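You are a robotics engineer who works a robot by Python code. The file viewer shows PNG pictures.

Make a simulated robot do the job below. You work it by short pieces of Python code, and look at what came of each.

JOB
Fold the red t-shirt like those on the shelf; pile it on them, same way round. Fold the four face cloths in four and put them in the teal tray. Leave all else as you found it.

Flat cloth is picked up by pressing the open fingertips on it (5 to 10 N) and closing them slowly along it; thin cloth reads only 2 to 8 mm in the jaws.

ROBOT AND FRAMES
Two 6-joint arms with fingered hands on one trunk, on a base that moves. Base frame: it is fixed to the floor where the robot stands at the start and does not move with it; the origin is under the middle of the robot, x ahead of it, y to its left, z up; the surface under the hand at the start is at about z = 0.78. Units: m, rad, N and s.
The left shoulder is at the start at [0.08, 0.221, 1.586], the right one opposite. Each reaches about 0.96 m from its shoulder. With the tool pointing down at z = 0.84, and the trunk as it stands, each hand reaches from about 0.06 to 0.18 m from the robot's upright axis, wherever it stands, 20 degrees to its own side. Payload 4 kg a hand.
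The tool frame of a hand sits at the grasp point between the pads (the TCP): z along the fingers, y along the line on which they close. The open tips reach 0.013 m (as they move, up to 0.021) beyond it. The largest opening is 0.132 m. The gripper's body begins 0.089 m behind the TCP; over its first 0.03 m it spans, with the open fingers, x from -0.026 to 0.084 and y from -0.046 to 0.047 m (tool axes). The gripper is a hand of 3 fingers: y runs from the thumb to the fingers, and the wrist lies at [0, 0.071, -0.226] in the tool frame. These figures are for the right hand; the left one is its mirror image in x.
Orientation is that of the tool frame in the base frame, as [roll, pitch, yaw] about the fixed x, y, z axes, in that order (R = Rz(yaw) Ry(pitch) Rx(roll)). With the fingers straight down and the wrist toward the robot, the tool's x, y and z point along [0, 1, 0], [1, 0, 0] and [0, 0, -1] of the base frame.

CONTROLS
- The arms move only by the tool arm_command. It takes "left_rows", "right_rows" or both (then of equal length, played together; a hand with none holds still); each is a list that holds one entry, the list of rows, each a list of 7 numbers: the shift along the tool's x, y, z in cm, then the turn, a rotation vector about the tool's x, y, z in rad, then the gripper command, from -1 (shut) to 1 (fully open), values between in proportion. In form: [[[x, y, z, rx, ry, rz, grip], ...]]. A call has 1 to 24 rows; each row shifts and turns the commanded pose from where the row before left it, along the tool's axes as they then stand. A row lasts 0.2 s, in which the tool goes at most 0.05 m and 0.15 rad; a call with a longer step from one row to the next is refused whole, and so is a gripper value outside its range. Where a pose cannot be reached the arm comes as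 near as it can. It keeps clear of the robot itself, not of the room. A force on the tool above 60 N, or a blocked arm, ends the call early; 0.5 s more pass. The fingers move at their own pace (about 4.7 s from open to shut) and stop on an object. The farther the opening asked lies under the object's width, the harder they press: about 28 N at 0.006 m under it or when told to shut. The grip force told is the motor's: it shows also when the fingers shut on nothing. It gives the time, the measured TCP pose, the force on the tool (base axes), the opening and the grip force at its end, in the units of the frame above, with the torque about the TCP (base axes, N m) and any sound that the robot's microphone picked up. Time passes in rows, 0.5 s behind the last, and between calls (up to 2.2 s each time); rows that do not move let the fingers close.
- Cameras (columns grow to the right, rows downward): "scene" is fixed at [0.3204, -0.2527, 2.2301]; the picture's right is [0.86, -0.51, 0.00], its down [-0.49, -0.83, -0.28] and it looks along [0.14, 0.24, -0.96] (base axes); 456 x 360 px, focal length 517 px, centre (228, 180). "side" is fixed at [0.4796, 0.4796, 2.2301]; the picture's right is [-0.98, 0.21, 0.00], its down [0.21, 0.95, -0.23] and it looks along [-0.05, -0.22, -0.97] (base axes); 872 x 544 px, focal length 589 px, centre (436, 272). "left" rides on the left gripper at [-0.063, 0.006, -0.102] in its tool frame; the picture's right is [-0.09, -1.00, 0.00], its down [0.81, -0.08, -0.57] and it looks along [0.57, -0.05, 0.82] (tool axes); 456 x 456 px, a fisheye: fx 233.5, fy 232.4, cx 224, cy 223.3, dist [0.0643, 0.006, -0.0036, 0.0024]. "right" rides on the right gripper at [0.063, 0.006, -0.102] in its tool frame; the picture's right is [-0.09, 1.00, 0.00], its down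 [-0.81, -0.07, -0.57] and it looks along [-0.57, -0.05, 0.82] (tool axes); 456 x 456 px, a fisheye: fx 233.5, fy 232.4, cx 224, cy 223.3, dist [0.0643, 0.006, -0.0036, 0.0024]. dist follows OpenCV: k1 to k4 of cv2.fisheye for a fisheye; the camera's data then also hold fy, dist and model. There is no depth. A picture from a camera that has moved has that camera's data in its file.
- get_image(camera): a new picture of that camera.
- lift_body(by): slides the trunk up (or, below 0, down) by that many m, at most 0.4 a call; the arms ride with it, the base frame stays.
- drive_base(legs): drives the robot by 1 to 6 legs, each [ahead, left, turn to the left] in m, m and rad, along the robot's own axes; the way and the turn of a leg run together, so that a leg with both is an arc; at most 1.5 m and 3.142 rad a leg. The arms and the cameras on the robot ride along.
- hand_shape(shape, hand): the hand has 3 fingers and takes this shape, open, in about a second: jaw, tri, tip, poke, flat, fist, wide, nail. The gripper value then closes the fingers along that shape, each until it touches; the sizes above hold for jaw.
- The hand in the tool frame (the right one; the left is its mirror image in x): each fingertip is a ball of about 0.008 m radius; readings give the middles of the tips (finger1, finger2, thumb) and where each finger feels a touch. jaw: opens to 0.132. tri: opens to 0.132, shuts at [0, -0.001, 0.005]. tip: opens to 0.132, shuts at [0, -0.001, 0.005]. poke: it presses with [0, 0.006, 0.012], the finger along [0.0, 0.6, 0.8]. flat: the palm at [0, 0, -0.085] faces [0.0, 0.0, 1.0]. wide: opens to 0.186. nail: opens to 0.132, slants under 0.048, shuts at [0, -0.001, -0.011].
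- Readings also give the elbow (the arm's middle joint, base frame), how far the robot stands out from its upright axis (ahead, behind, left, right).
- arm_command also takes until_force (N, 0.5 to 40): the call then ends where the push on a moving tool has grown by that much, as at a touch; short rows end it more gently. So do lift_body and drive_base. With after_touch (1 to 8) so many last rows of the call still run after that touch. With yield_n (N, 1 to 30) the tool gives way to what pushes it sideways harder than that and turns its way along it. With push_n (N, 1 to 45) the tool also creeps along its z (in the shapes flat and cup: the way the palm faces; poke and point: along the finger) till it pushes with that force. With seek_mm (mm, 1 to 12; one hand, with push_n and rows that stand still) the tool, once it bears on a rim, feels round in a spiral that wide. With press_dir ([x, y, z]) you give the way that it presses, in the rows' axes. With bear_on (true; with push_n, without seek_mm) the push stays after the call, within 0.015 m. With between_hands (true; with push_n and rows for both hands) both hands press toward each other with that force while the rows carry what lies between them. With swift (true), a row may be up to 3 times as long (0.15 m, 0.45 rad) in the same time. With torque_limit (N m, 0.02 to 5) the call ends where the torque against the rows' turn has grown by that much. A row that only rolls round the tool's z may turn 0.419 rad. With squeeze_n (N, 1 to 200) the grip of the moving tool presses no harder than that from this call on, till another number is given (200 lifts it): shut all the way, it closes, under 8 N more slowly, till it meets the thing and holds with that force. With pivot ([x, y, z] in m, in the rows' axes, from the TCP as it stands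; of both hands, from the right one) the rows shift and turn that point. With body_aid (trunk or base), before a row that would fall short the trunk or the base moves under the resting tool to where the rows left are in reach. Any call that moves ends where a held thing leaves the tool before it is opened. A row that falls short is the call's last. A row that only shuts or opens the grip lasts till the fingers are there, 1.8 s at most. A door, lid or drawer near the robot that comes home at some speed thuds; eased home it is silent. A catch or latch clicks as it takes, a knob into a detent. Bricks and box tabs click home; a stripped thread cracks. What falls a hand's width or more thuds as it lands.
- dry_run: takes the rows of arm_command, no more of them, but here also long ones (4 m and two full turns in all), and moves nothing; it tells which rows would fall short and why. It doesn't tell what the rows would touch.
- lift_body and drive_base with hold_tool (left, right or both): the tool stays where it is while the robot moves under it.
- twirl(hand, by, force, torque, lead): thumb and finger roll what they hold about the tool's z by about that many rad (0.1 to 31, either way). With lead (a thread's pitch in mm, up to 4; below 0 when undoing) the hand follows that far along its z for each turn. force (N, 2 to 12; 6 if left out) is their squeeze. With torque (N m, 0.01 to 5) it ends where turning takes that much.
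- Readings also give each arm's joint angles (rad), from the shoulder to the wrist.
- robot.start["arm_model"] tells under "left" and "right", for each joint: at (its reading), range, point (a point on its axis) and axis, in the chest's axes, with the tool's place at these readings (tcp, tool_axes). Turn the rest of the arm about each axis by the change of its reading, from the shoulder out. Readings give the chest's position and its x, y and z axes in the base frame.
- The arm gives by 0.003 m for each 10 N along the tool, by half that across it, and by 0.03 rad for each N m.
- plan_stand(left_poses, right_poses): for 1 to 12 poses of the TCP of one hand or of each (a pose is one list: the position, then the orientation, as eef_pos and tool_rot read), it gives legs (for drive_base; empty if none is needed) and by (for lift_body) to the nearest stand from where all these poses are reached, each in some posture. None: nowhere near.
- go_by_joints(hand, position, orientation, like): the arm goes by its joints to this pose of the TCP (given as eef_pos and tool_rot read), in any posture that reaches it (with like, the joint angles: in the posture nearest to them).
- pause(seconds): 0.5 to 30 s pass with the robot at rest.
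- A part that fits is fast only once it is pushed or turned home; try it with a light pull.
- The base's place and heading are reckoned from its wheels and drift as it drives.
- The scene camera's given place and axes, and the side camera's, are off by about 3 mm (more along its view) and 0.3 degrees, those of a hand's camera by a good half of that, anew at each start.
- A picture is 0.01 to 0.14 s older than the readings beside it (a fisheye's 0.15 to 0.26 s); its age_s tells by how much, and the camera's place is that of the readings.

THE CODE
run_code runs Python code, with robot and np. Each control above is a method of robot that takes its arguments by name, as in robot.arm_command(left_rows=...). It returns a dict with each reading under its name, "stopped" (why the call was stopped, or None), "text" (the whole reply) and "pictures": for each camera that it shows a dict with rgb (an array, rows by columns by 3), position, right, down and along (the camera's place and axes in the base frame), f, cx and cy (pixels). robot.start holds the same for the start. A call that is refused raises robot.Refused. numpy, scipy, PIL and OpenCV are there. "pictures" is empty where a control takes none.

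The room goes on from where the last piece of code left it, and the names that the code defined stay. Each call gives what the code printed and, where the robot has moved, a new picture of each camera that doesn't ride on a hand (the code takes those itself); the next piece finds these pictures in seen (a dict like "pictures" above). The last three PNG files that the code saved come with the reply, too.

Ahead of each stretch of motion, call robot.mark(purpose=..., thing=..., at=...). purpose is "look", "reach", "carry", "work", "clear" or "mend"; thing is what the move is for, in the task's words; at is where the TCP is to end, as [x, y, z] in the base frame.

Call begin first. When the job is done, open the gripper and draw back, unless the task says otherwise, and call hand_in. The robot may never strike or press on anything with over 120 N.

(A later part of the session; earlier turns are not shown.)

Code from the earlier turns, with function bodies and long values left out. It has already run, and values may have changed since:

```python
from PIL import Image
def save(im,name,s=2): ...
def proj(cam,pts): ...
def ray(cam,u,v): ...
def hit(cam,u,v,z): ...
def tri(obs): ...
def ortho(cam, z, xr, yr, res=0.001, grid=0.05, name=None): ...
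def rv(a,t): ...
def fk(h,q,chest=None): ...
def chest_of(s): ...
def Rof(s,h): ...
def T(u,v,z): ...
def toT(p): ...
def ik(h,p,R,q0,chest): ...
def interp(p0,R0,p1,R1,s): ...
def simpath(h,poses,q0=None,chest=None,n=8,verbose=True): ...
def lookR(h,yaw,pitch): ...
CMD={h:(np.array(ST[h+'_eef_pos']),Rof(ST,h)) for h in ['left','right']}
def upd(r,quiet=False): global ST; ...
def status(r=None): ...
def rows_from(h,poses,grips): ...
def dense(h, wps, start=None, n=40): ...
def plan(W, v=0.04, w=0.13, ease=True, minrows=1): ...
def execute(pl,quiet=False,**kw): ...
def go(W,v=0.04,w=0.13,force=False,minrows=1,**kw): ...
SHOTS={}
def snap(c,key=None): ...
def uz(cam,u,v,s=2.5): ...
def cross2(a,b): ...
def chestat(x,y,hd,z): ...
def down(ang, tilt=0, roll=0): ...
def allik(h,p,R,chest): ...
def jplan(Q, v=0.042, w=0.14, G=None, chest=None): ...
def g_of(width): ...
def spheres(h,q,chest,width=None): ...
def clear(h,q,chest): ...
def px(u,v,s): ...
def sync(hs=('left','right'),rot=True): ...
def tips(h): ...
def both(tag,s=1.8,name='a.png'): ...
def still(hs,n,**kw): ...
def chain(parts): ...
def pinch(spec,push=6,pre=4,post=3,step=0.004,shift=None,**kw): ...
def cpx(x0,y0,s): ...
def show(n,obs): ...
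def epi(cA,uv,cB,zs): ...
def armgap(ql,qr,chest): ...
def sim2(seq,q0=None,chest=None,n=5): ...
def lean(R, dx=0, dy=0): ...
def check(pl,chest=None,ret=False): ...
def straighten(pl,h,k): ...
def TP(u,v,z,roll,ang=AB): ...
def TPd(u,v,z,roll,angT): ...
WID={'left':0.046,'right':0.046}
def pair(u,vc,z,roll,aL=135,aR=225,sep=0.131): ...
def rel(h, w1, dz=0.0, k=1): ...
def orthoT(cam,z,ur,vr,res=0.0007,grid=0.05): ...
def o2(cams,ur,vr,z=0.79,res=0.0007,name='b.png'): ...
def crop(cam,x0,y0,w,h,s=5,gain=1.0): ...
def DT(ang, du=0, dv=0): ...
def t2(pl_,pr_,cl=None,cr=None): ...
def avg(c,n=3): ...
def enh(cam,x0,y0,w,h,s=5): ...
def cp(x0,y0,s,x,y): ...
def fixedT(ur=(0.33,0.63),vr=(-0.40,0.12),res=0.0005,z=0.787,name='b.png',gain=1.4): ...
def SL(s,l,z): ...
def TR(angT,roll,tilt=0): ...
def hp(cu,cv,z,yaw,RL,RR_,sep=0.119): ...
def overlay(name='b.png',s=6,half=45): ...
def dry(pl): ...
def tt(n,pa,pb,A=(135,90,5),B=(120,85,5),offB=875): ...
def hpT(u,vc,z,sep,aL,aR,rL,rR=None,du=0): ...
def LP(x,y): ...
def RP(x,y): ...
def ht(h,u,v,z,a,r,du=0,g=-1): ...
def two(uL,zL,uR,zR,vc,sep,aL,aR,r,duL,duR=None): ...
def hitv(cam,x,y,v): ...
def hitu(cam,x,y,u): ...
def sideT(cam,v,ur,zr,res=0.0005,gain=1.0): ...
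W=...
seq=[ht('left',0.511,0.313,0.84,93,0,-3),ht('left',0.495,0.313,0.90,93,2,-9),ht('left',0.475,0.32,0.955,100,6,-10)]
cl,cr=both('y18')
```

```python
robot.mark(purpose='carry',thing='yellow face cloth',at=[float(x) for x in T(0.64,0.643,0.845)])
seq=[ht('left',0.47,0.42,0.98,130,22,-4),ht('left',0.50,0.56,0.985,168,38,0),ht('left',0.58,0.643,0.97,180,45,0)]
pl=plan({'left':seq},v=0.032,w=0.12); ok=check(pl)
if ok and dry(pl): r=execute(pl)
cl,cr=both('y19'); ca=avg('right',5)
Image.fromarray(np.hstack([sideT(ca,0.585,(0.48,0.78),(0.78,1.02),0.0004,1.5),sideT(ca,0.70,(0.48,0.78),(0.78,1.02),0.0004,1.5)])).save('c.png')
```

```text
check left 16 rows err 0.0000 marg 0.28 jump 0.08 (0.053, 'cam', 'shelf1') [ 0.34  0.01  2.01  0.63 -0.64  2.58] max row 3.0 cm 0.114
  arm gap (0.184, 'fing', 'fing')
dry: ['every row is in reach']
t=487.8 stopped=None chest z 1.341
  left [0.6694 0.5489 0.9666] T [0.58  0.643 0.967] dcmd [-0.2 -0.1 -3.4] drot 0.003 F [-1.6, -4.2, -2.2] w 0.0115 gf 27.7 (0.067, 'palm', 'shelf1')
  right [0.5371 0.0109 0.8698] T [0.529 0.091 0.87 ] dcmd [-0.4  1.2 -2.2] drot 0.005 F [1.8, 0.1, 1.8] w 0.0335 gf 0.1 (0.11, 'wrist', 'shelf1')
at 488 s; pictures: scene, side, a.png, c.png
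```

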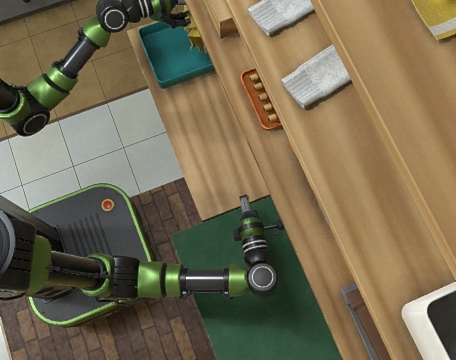

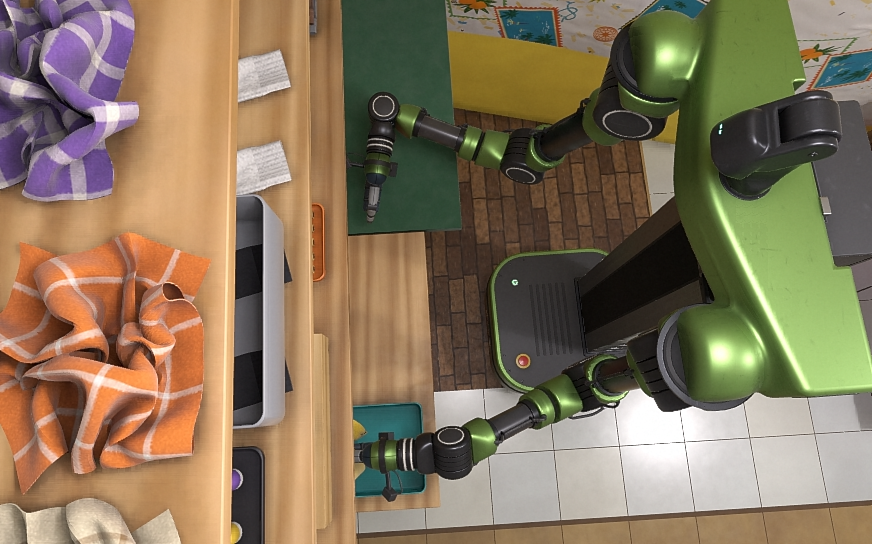

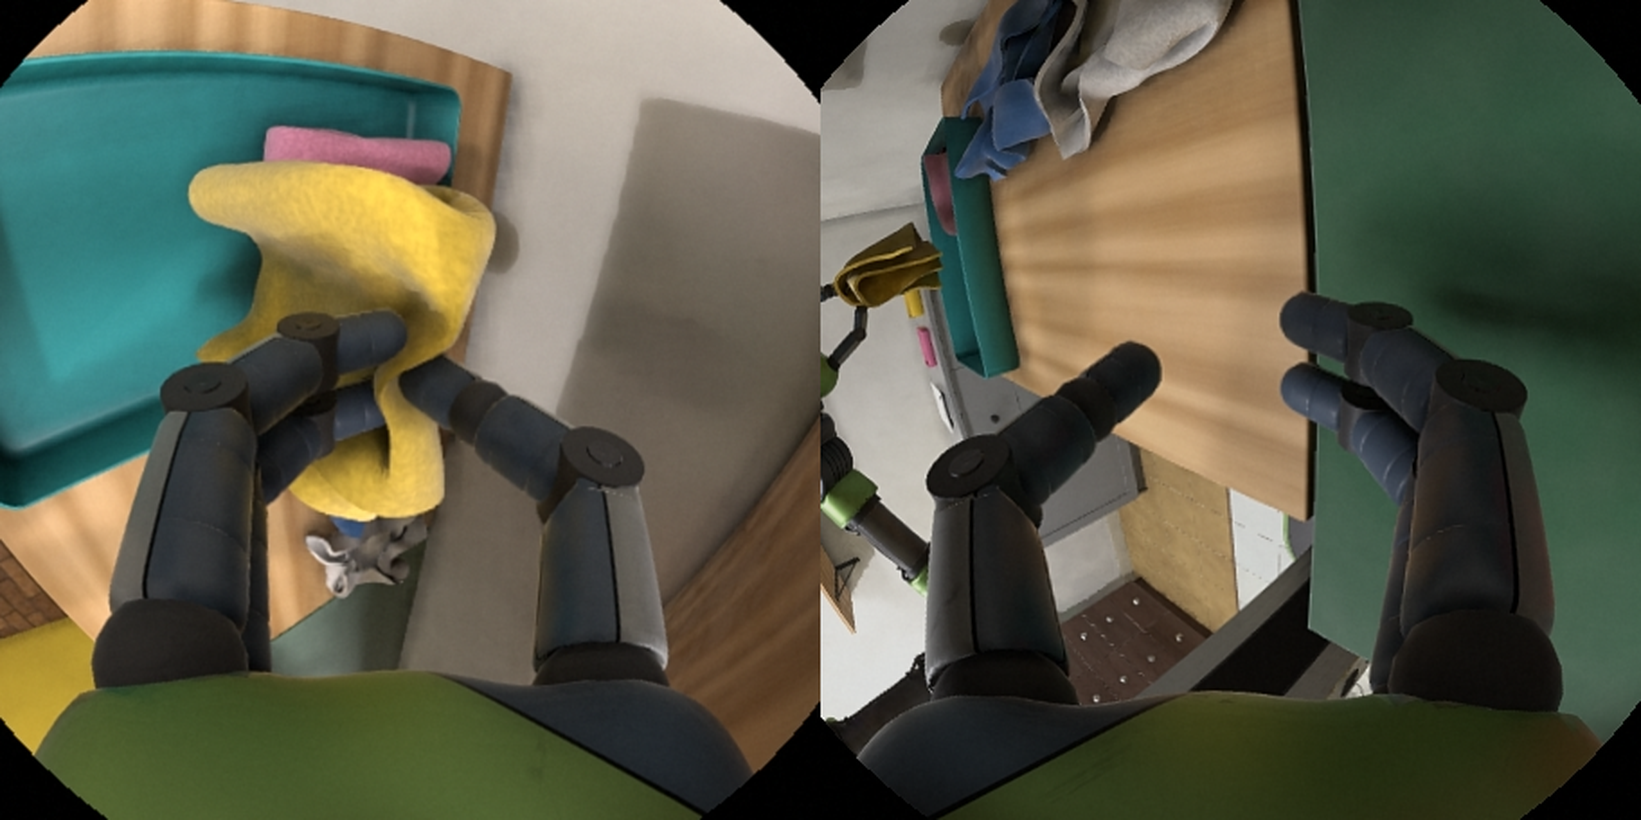

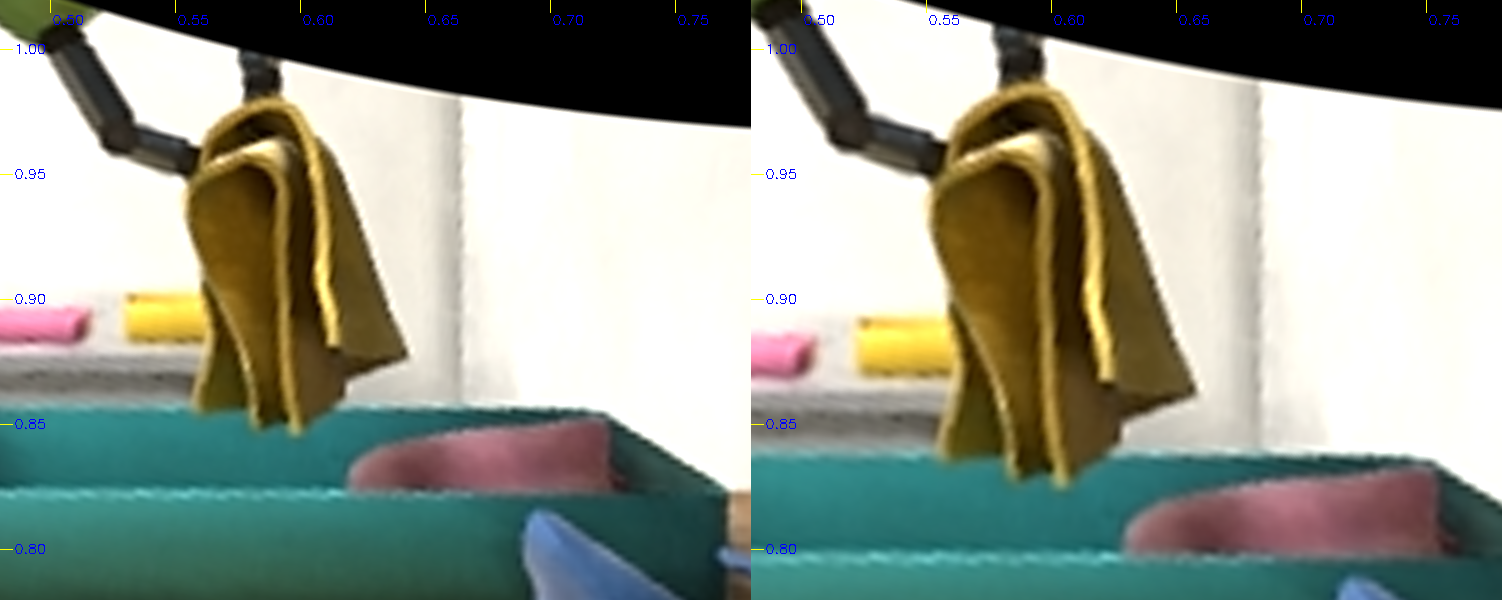

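```python
v0=0.643
seq=[ht('left',0.68,v0,0.972,180,47,0),ht('left',0.735,v0,0.962,180,48,0),ht('left',0.733,v0,0.94,180,48,0),ht('left',0.703,v0,0.912,180,46,0),ht('left',0.665,v0,0.878,180,42,0),ht('left',0.635,v0,0.845,180,36,0)]
pl=plan({'left':seq},v=0.017,w=0.1); ok=check(pl)
if ok and dry(pl): r=execute(pl)
cl,cr=both('y20'); ca=avg('right',5)
Image.fromarray(np.hstack([sideT(ca,0.585,(0.52,0.80),(0.78,1.0),0.0004,1.5),orthoT(cl,0.82,(0.56,0.78),(0.52,0.76),0.0004)])).save('c.png')
```

```text
check left 20 rows err 0.0000 marg 0.41 jump 0.08 (0.026, 'wrist', 'shelf1') [ 0.28  0.15  1.56  0.66 -0.49  2.47] max row 1.7 cm 0.039
  arm gap (0.272, 'upper', 'upper')
dry: ['every row is in reach']
t=492.9 stopped=None chest z 1.341
  left [0.723  0.5403 0.8416] T [0.634 0.642 0.842] dcmd [-1.  -0.5 -3.4] drot 0.004 F [-0.5, -3.1, -1.1] w 0.0115 gf 28.6 (0.075, 'fing', 'trayR')
  right [0.5372 0.0109 0.8698] T [0.53  0.091 0.87 ] dcmd [-0.3  1.2 -2.2] drot 0.005 F [2.1, 0.4, 2.0] w 0.0335 gf 0.0 (0.11, 'wrist', 'shelf1')
at 494 s; pictures: scene, side, a.png, c.png
```

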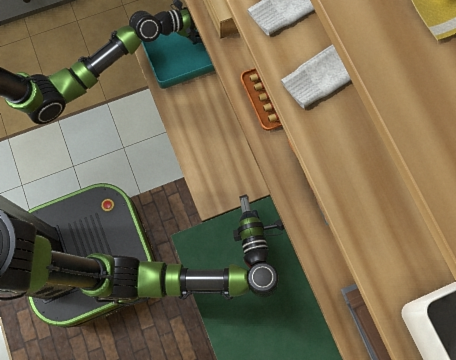

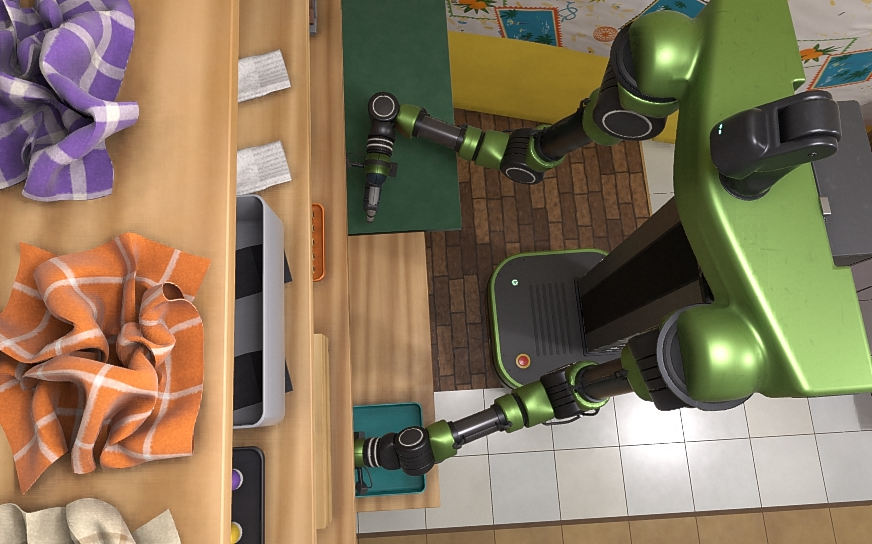

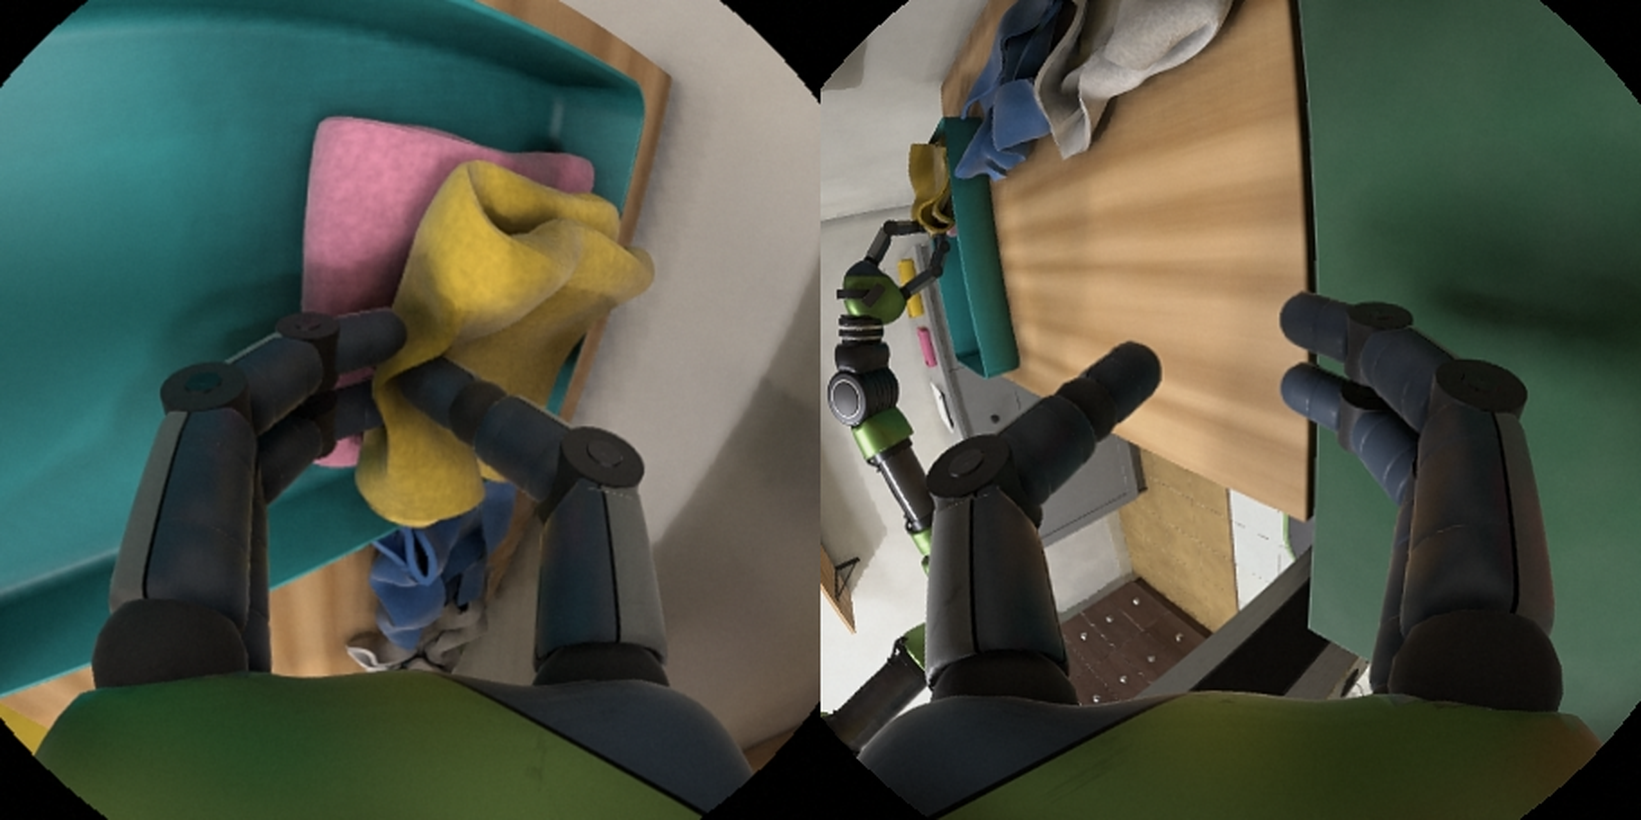

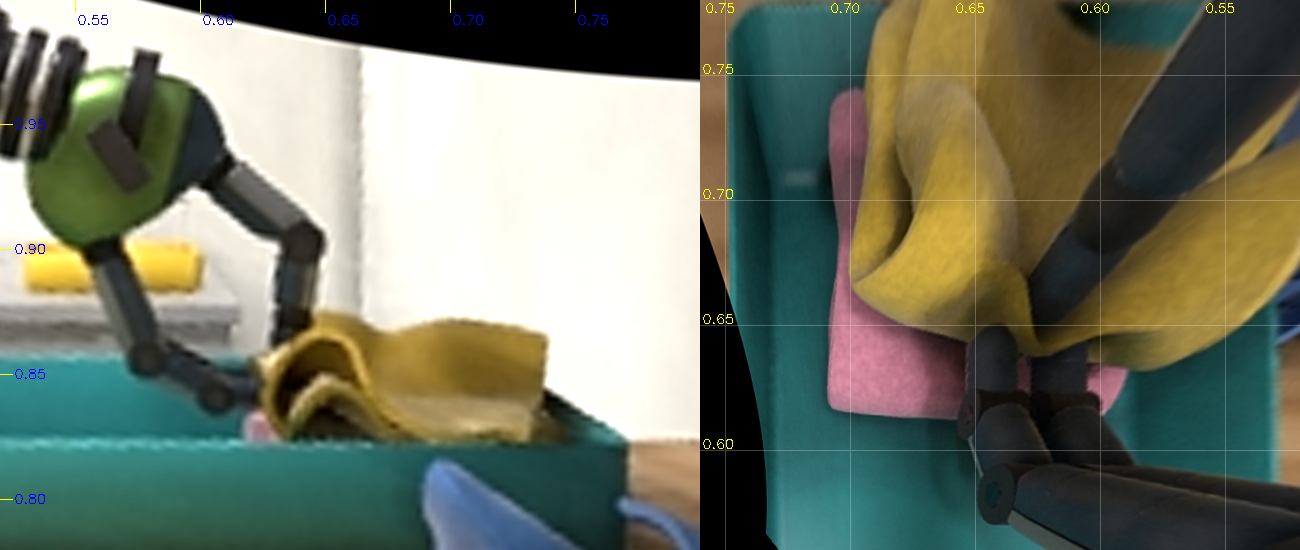

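```python
W0={'left':[ht('left',0.619,v0+0.003,0.842,180,34,0)]}
pl0=plan(W0,v=0.006,w=0.1)
sv=dict(CMD); CMD['left']=W0['left'][0][:2]
W1={'left':[rel('left',0.05,dz=0.0,k=-0.8)]}; CMD.update(sv)
p1,R1,g1=W1['left'][0]; WID['left']=0.05
W2={'left':[(p1+T(-0.03,0,0.008)-T(0,0,0),R1,g_of(0.055)),ht('left',0.585,v0,0.905,180,30,0,g_of(0.055)),ht('left',0.585,v0-0.01,0.925,180,30,0,g_of(0.055))]}
pl=chain([(W0,dict(v=0.006,w=0.1)),(W1,dict(v=0.01,w=0.1,minrows=7)),(W2,dict(v=0.018,w=0.1))])
robot.mark(purpose='clear',thing='yellow face cloth',at=[float(x) for x in W2['left'][-1][0]])
if check(pl): r=execute(pl)
cl,cr=both('y21'); ca=avg('right',5)
Image.fromarray(np.hstack([sideT(ca,0.585,(0.52,0.80),(0.76,1.0),0.0004,1.5),orthoT(cl,0.83,(0.56,0.80),(0.52,0.76),0.0004)])).save('c.png')
```

```text
check left 18 rows err 0.0000 marg 0.23 jump 0.07 (0.061, 'wrist', 'shelf1') [ 0.28  0.1   1.92  0.38 -0.85  2.78] max row 1.7 cm 0.024
  arm gap (0.272, 'upper', 'upper')
t=497.6 stopped=None chest z 1.341
  left [0.6728 0.5386 0.9214] T [0.585 0.633 0.921] dcmd [-0.3  0.2 -3.6] drot 0.002 F [-0.9, -2.8, -2.0] w 0.0536 gf 0.0 (0.065, 'wrist', 'shelf1')
  right [0.5372 0.0108 0.8698] T [0.53  0.091 0.87 ] dcmd [-0.3  1.1 -2.2] drot 0.005 F [2.3, 0.1, 2.0] w 0.0335 gf 0.0 (0.11, 'wrist', 'shelf1')
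at 498 s; pictures: scene, side, a.png, c.png
```

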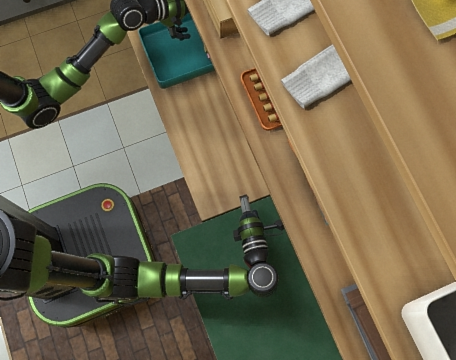

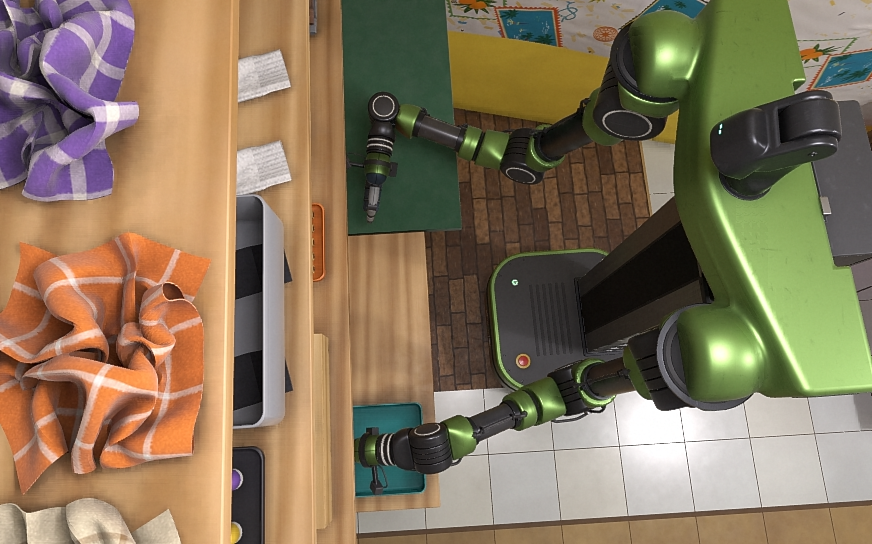

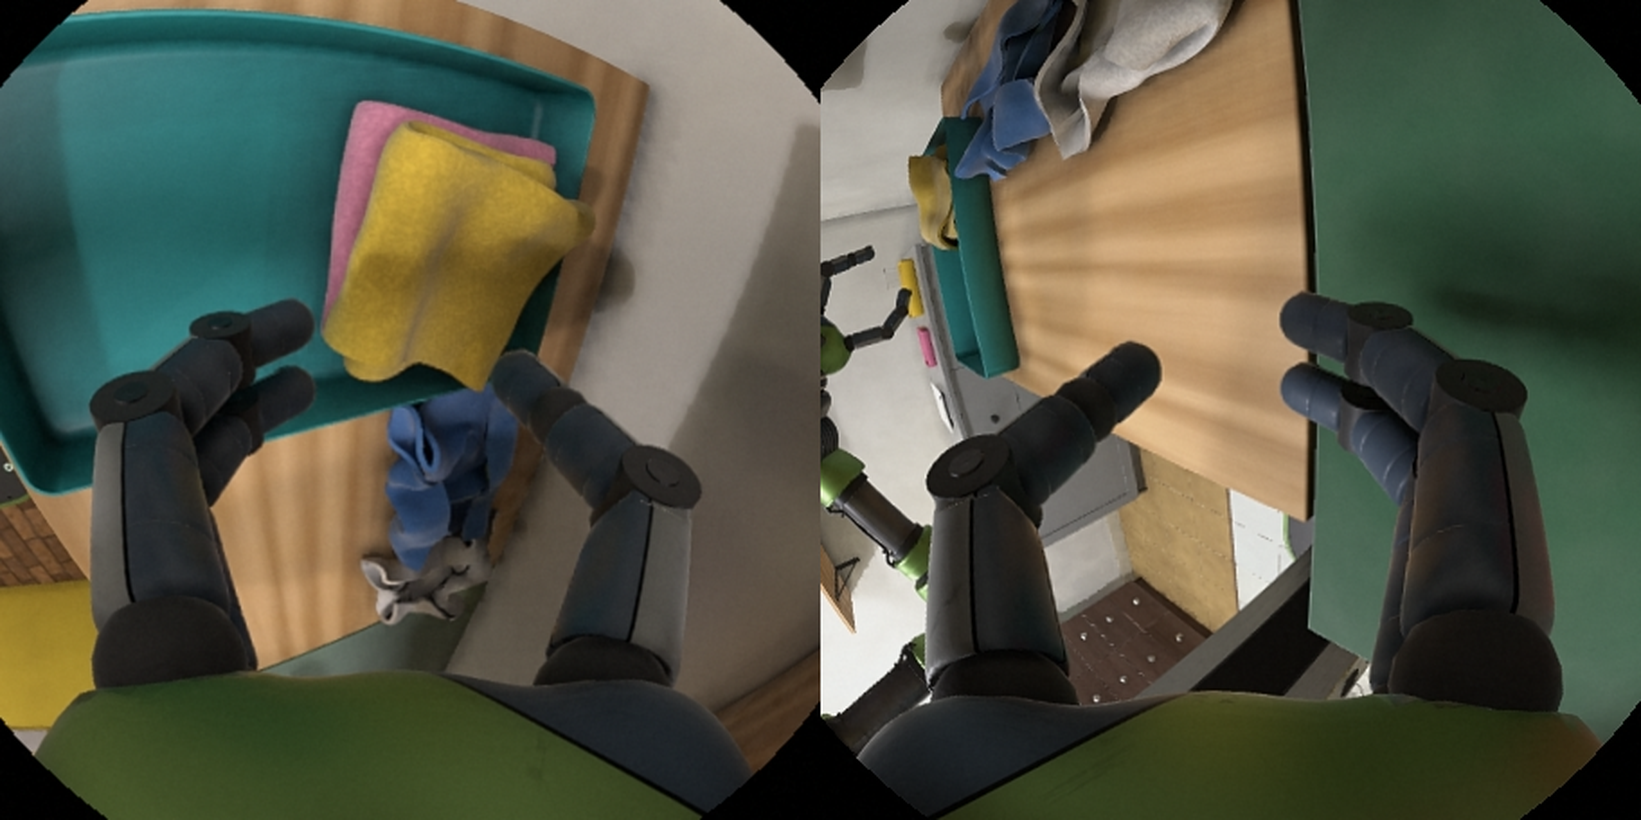

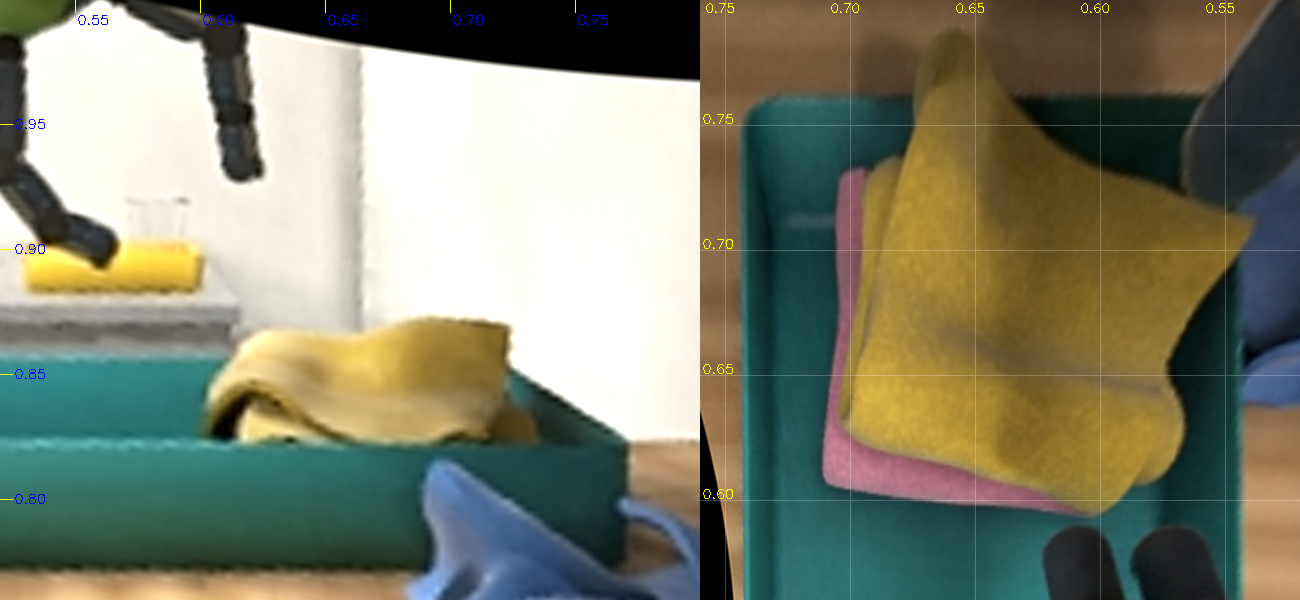

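```python
a=avg('left',5)
Image.fromarray(np.hstack([np.array(crop(a,165,45,180,180,5,1.4)),np.array(crop(ca,35,70,60,90,10,1.6))])).save('b.png')
for n,l,r_ in [('top far-left',(590,212),(912,158)),('top far-right',(481,390),(946,172)),('spine right',(362,378),(940,240))]:
    X,e=tri([(cl,*LP(*l)),(cr,*RP(*r_))]); print(n,np.round(toT(X),3),e)
```

```text
top far-left [0.744 0.672 0.854] [array([-0.2, -0.1]), array([-0.1, -0. ])]
top far-right [0.695 0.55  0.838] [array([-4.4, -1.1]), array([-2. , -1.5])]
spine right [0.613 0.581 0.846] [array([3. , 0.1]), array([0.7, 1. ])]
at 498 s; pictures: b.png
```

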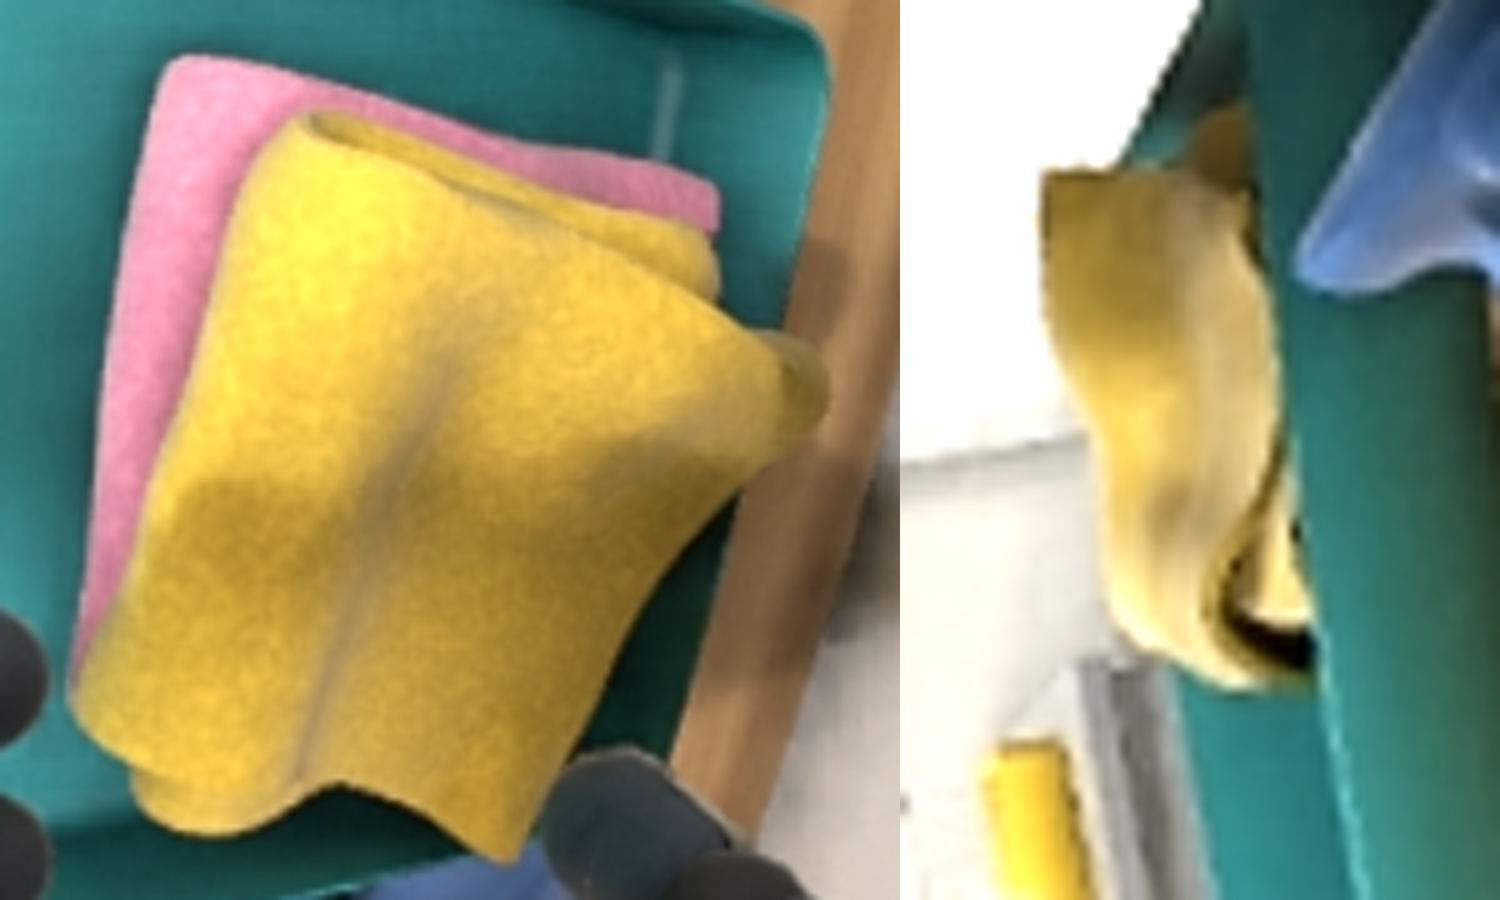

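```python
robot.mark(purpose='mend',thing='yellow face cloth',at=[float(x) for x in T(0.728,0.648,0.86)])
g=g_of(0.014); WID['left']=0.02
W1={'left':[ht('left',0.68,0.608,0.905,180,28,0,g_of(0.025)),ht('left',0.722,0.603,0.875,180,23,0,g),ht('left',0.725,0.605,0.859,180,22,0,g)]}
W2={'left':[ht('left',0.728,0.648,0.859,180,22,0,g)]}
W3={'left':[ht('left',0.725,0.64,0.885,180,26,0,g),ht('left',0.66,0.625,0.925,180,34,0,g_of(0.03))]}
pl=chain([(W1,dict(v=0.022,w=0.1)),(W2,dict(v=0.008,w=0.1)),(W3,dict(v=0.022,w=0.1))])
if check(pl) and dry(pl): r=execute(pl)
cl,cr=both('y22'); ca=avg('right',5)
Image.fromarray(np.hstack([sideT(ca,0.585,(0.52,0.80),(0.76,1.0),0.0004,1.5),orthoT(cl,0.84,(0.56,0.80),(0.52,0.76),0.0004)])).save('c.png')
```

```text
check left 22 rows err 0.0000 marg 0.12 jump 0.12 (0.016, 'tip', 'trayF') [ 0.23  0.24  1.69  0.37 -0.69  2.78] max row 2.1 cm 0.050
  arm gap (0.272, 'upper', 'upper')
dry: ['every row is in reach']
t=502.4 stopped=None chest z 1.341
  left [0.7448 0.5191 0.9211] T [0.659 0.625 0.921] dcmd [-1.2 -0.2 -3.9] drot 0.004 F [-0.5, -3.0, -1.6] w 0.0292 gf 0.0 (0.045, 'wrist', 'shelf1')
  right [0.5371 0.0108 0.8698] T [0.529 0.091 0.87 ] dcmd [-0.4  1.1 -2.2] drot 0.005 F [2.3, 0.3, 1.9] w 0.0335 gf 0.0 (0.11, 'wrist', 'shelf1')
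at 502 s; pictures: scene, side, a.png, c.png
```

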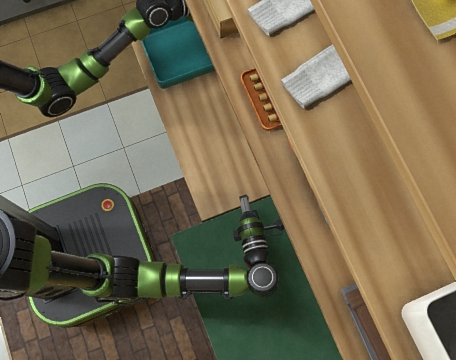

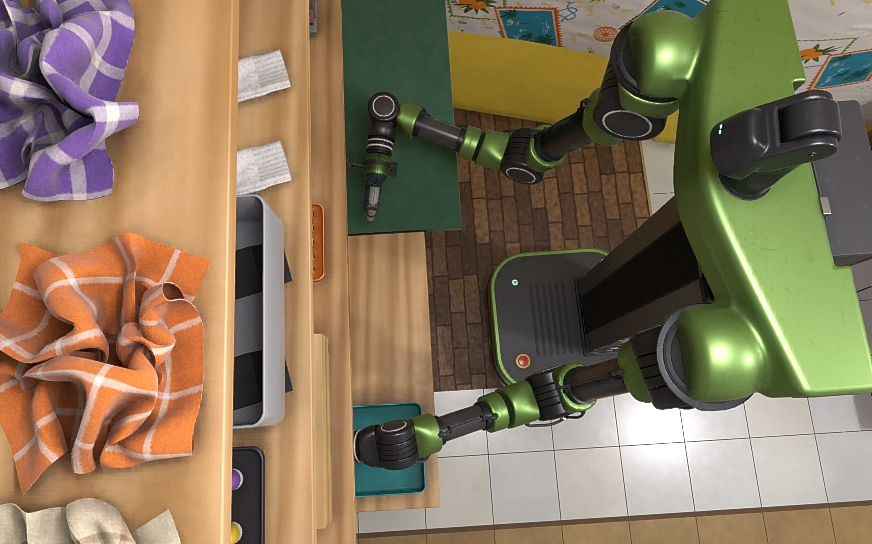

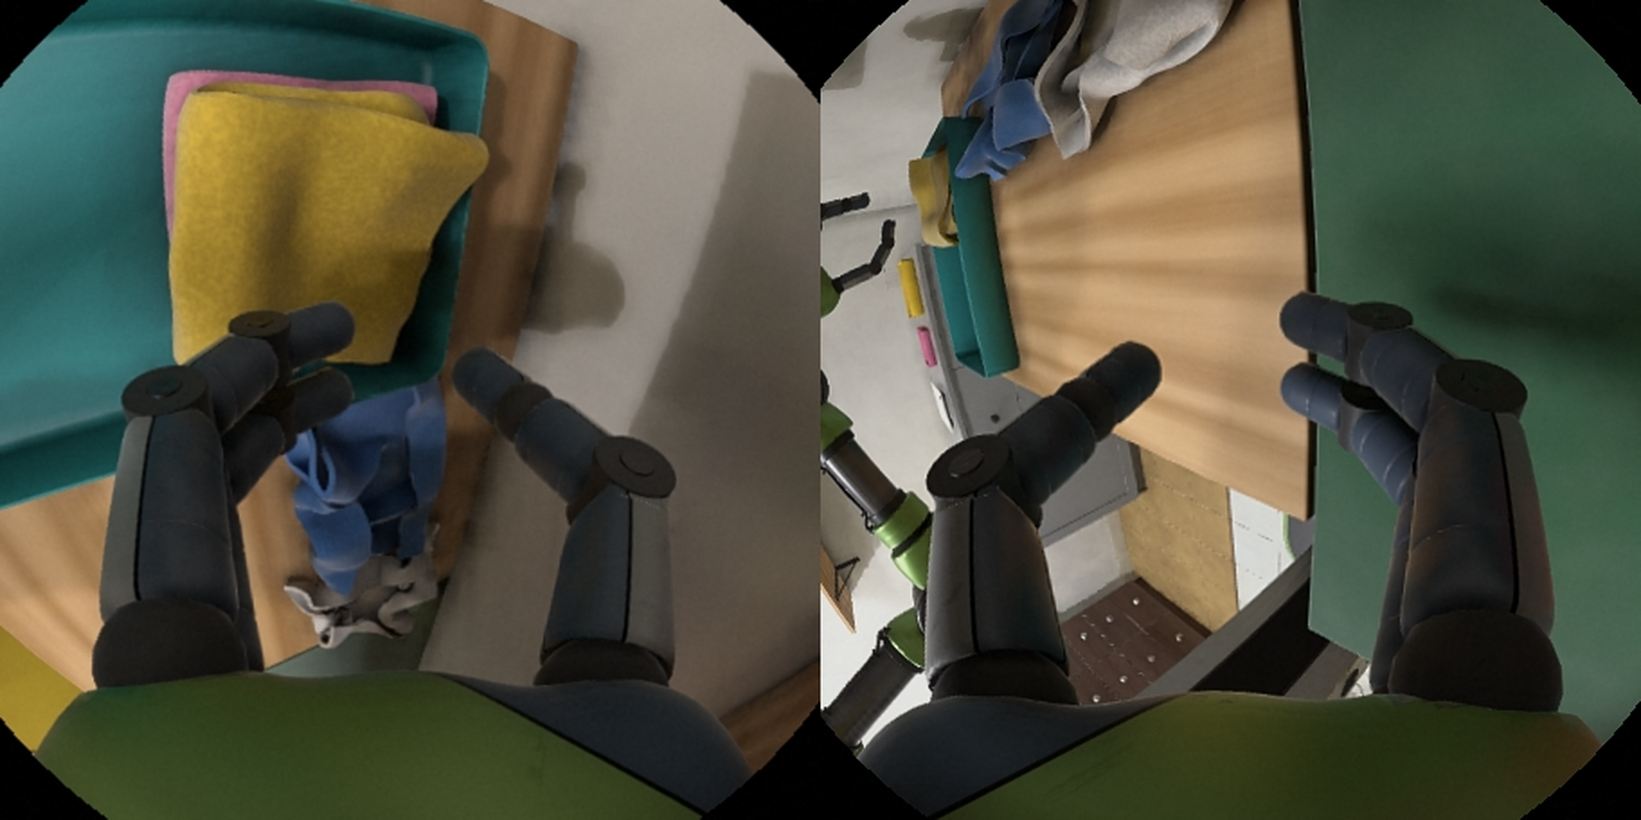

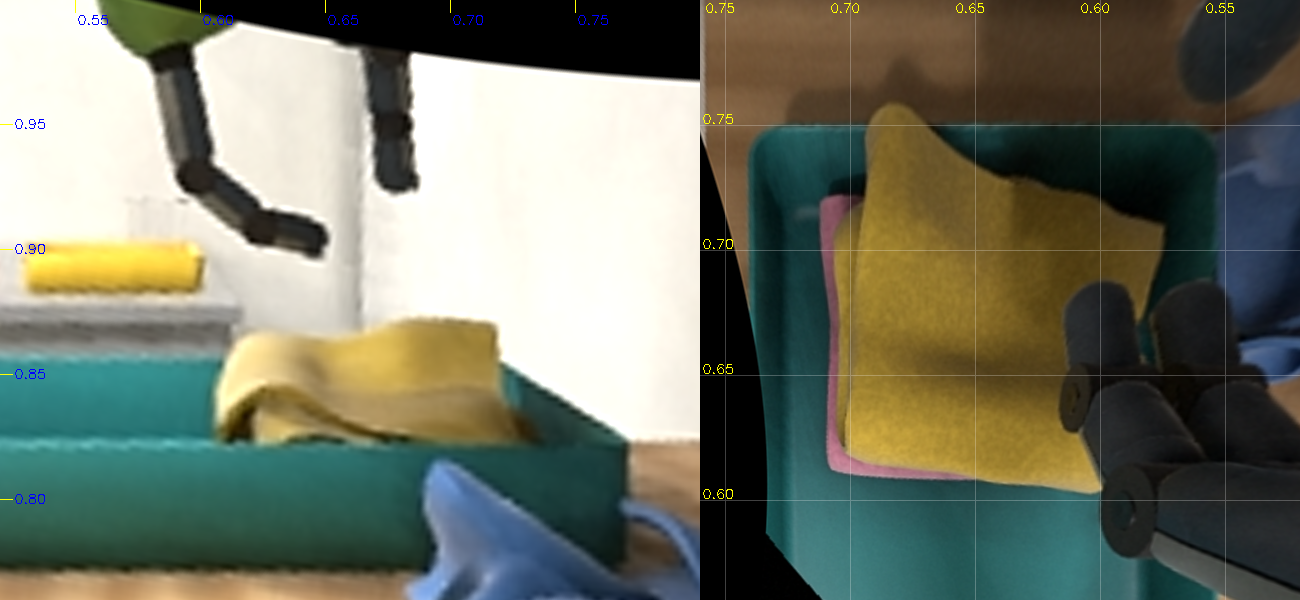

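```python
def g8(im,g): return np.clip(im.astype(float)*g,0,255).astype(np.uint8)
Image.fromarray(g8(np.vstack([orthoT(SHOTS[k],0.79,(0.62,0.90),(0.08,0.58),0.0004) for k in ['Ly12','Ry12']]),1.7)).save('a.png')
Image.fromarray(np.vstack([np.array(crop(SHOTS['Ly12'],50,20,370,160,4,1.9)),np.array(crop(SHOTS['Ry12'],20,0,370,180,4,1.9))])).save('b.png')
Image.fromarray(np.hstack([np.array(crop(SHOTS['Lpk8'],110,0,230,220,3.5,1.5)),np.array(crop(SHOTS['Rpk8'],0,0,200,220,3.5,1.7))])).save('c.png')
```

```text
at 502 s; pictures: a.png, b.png, c.png
```

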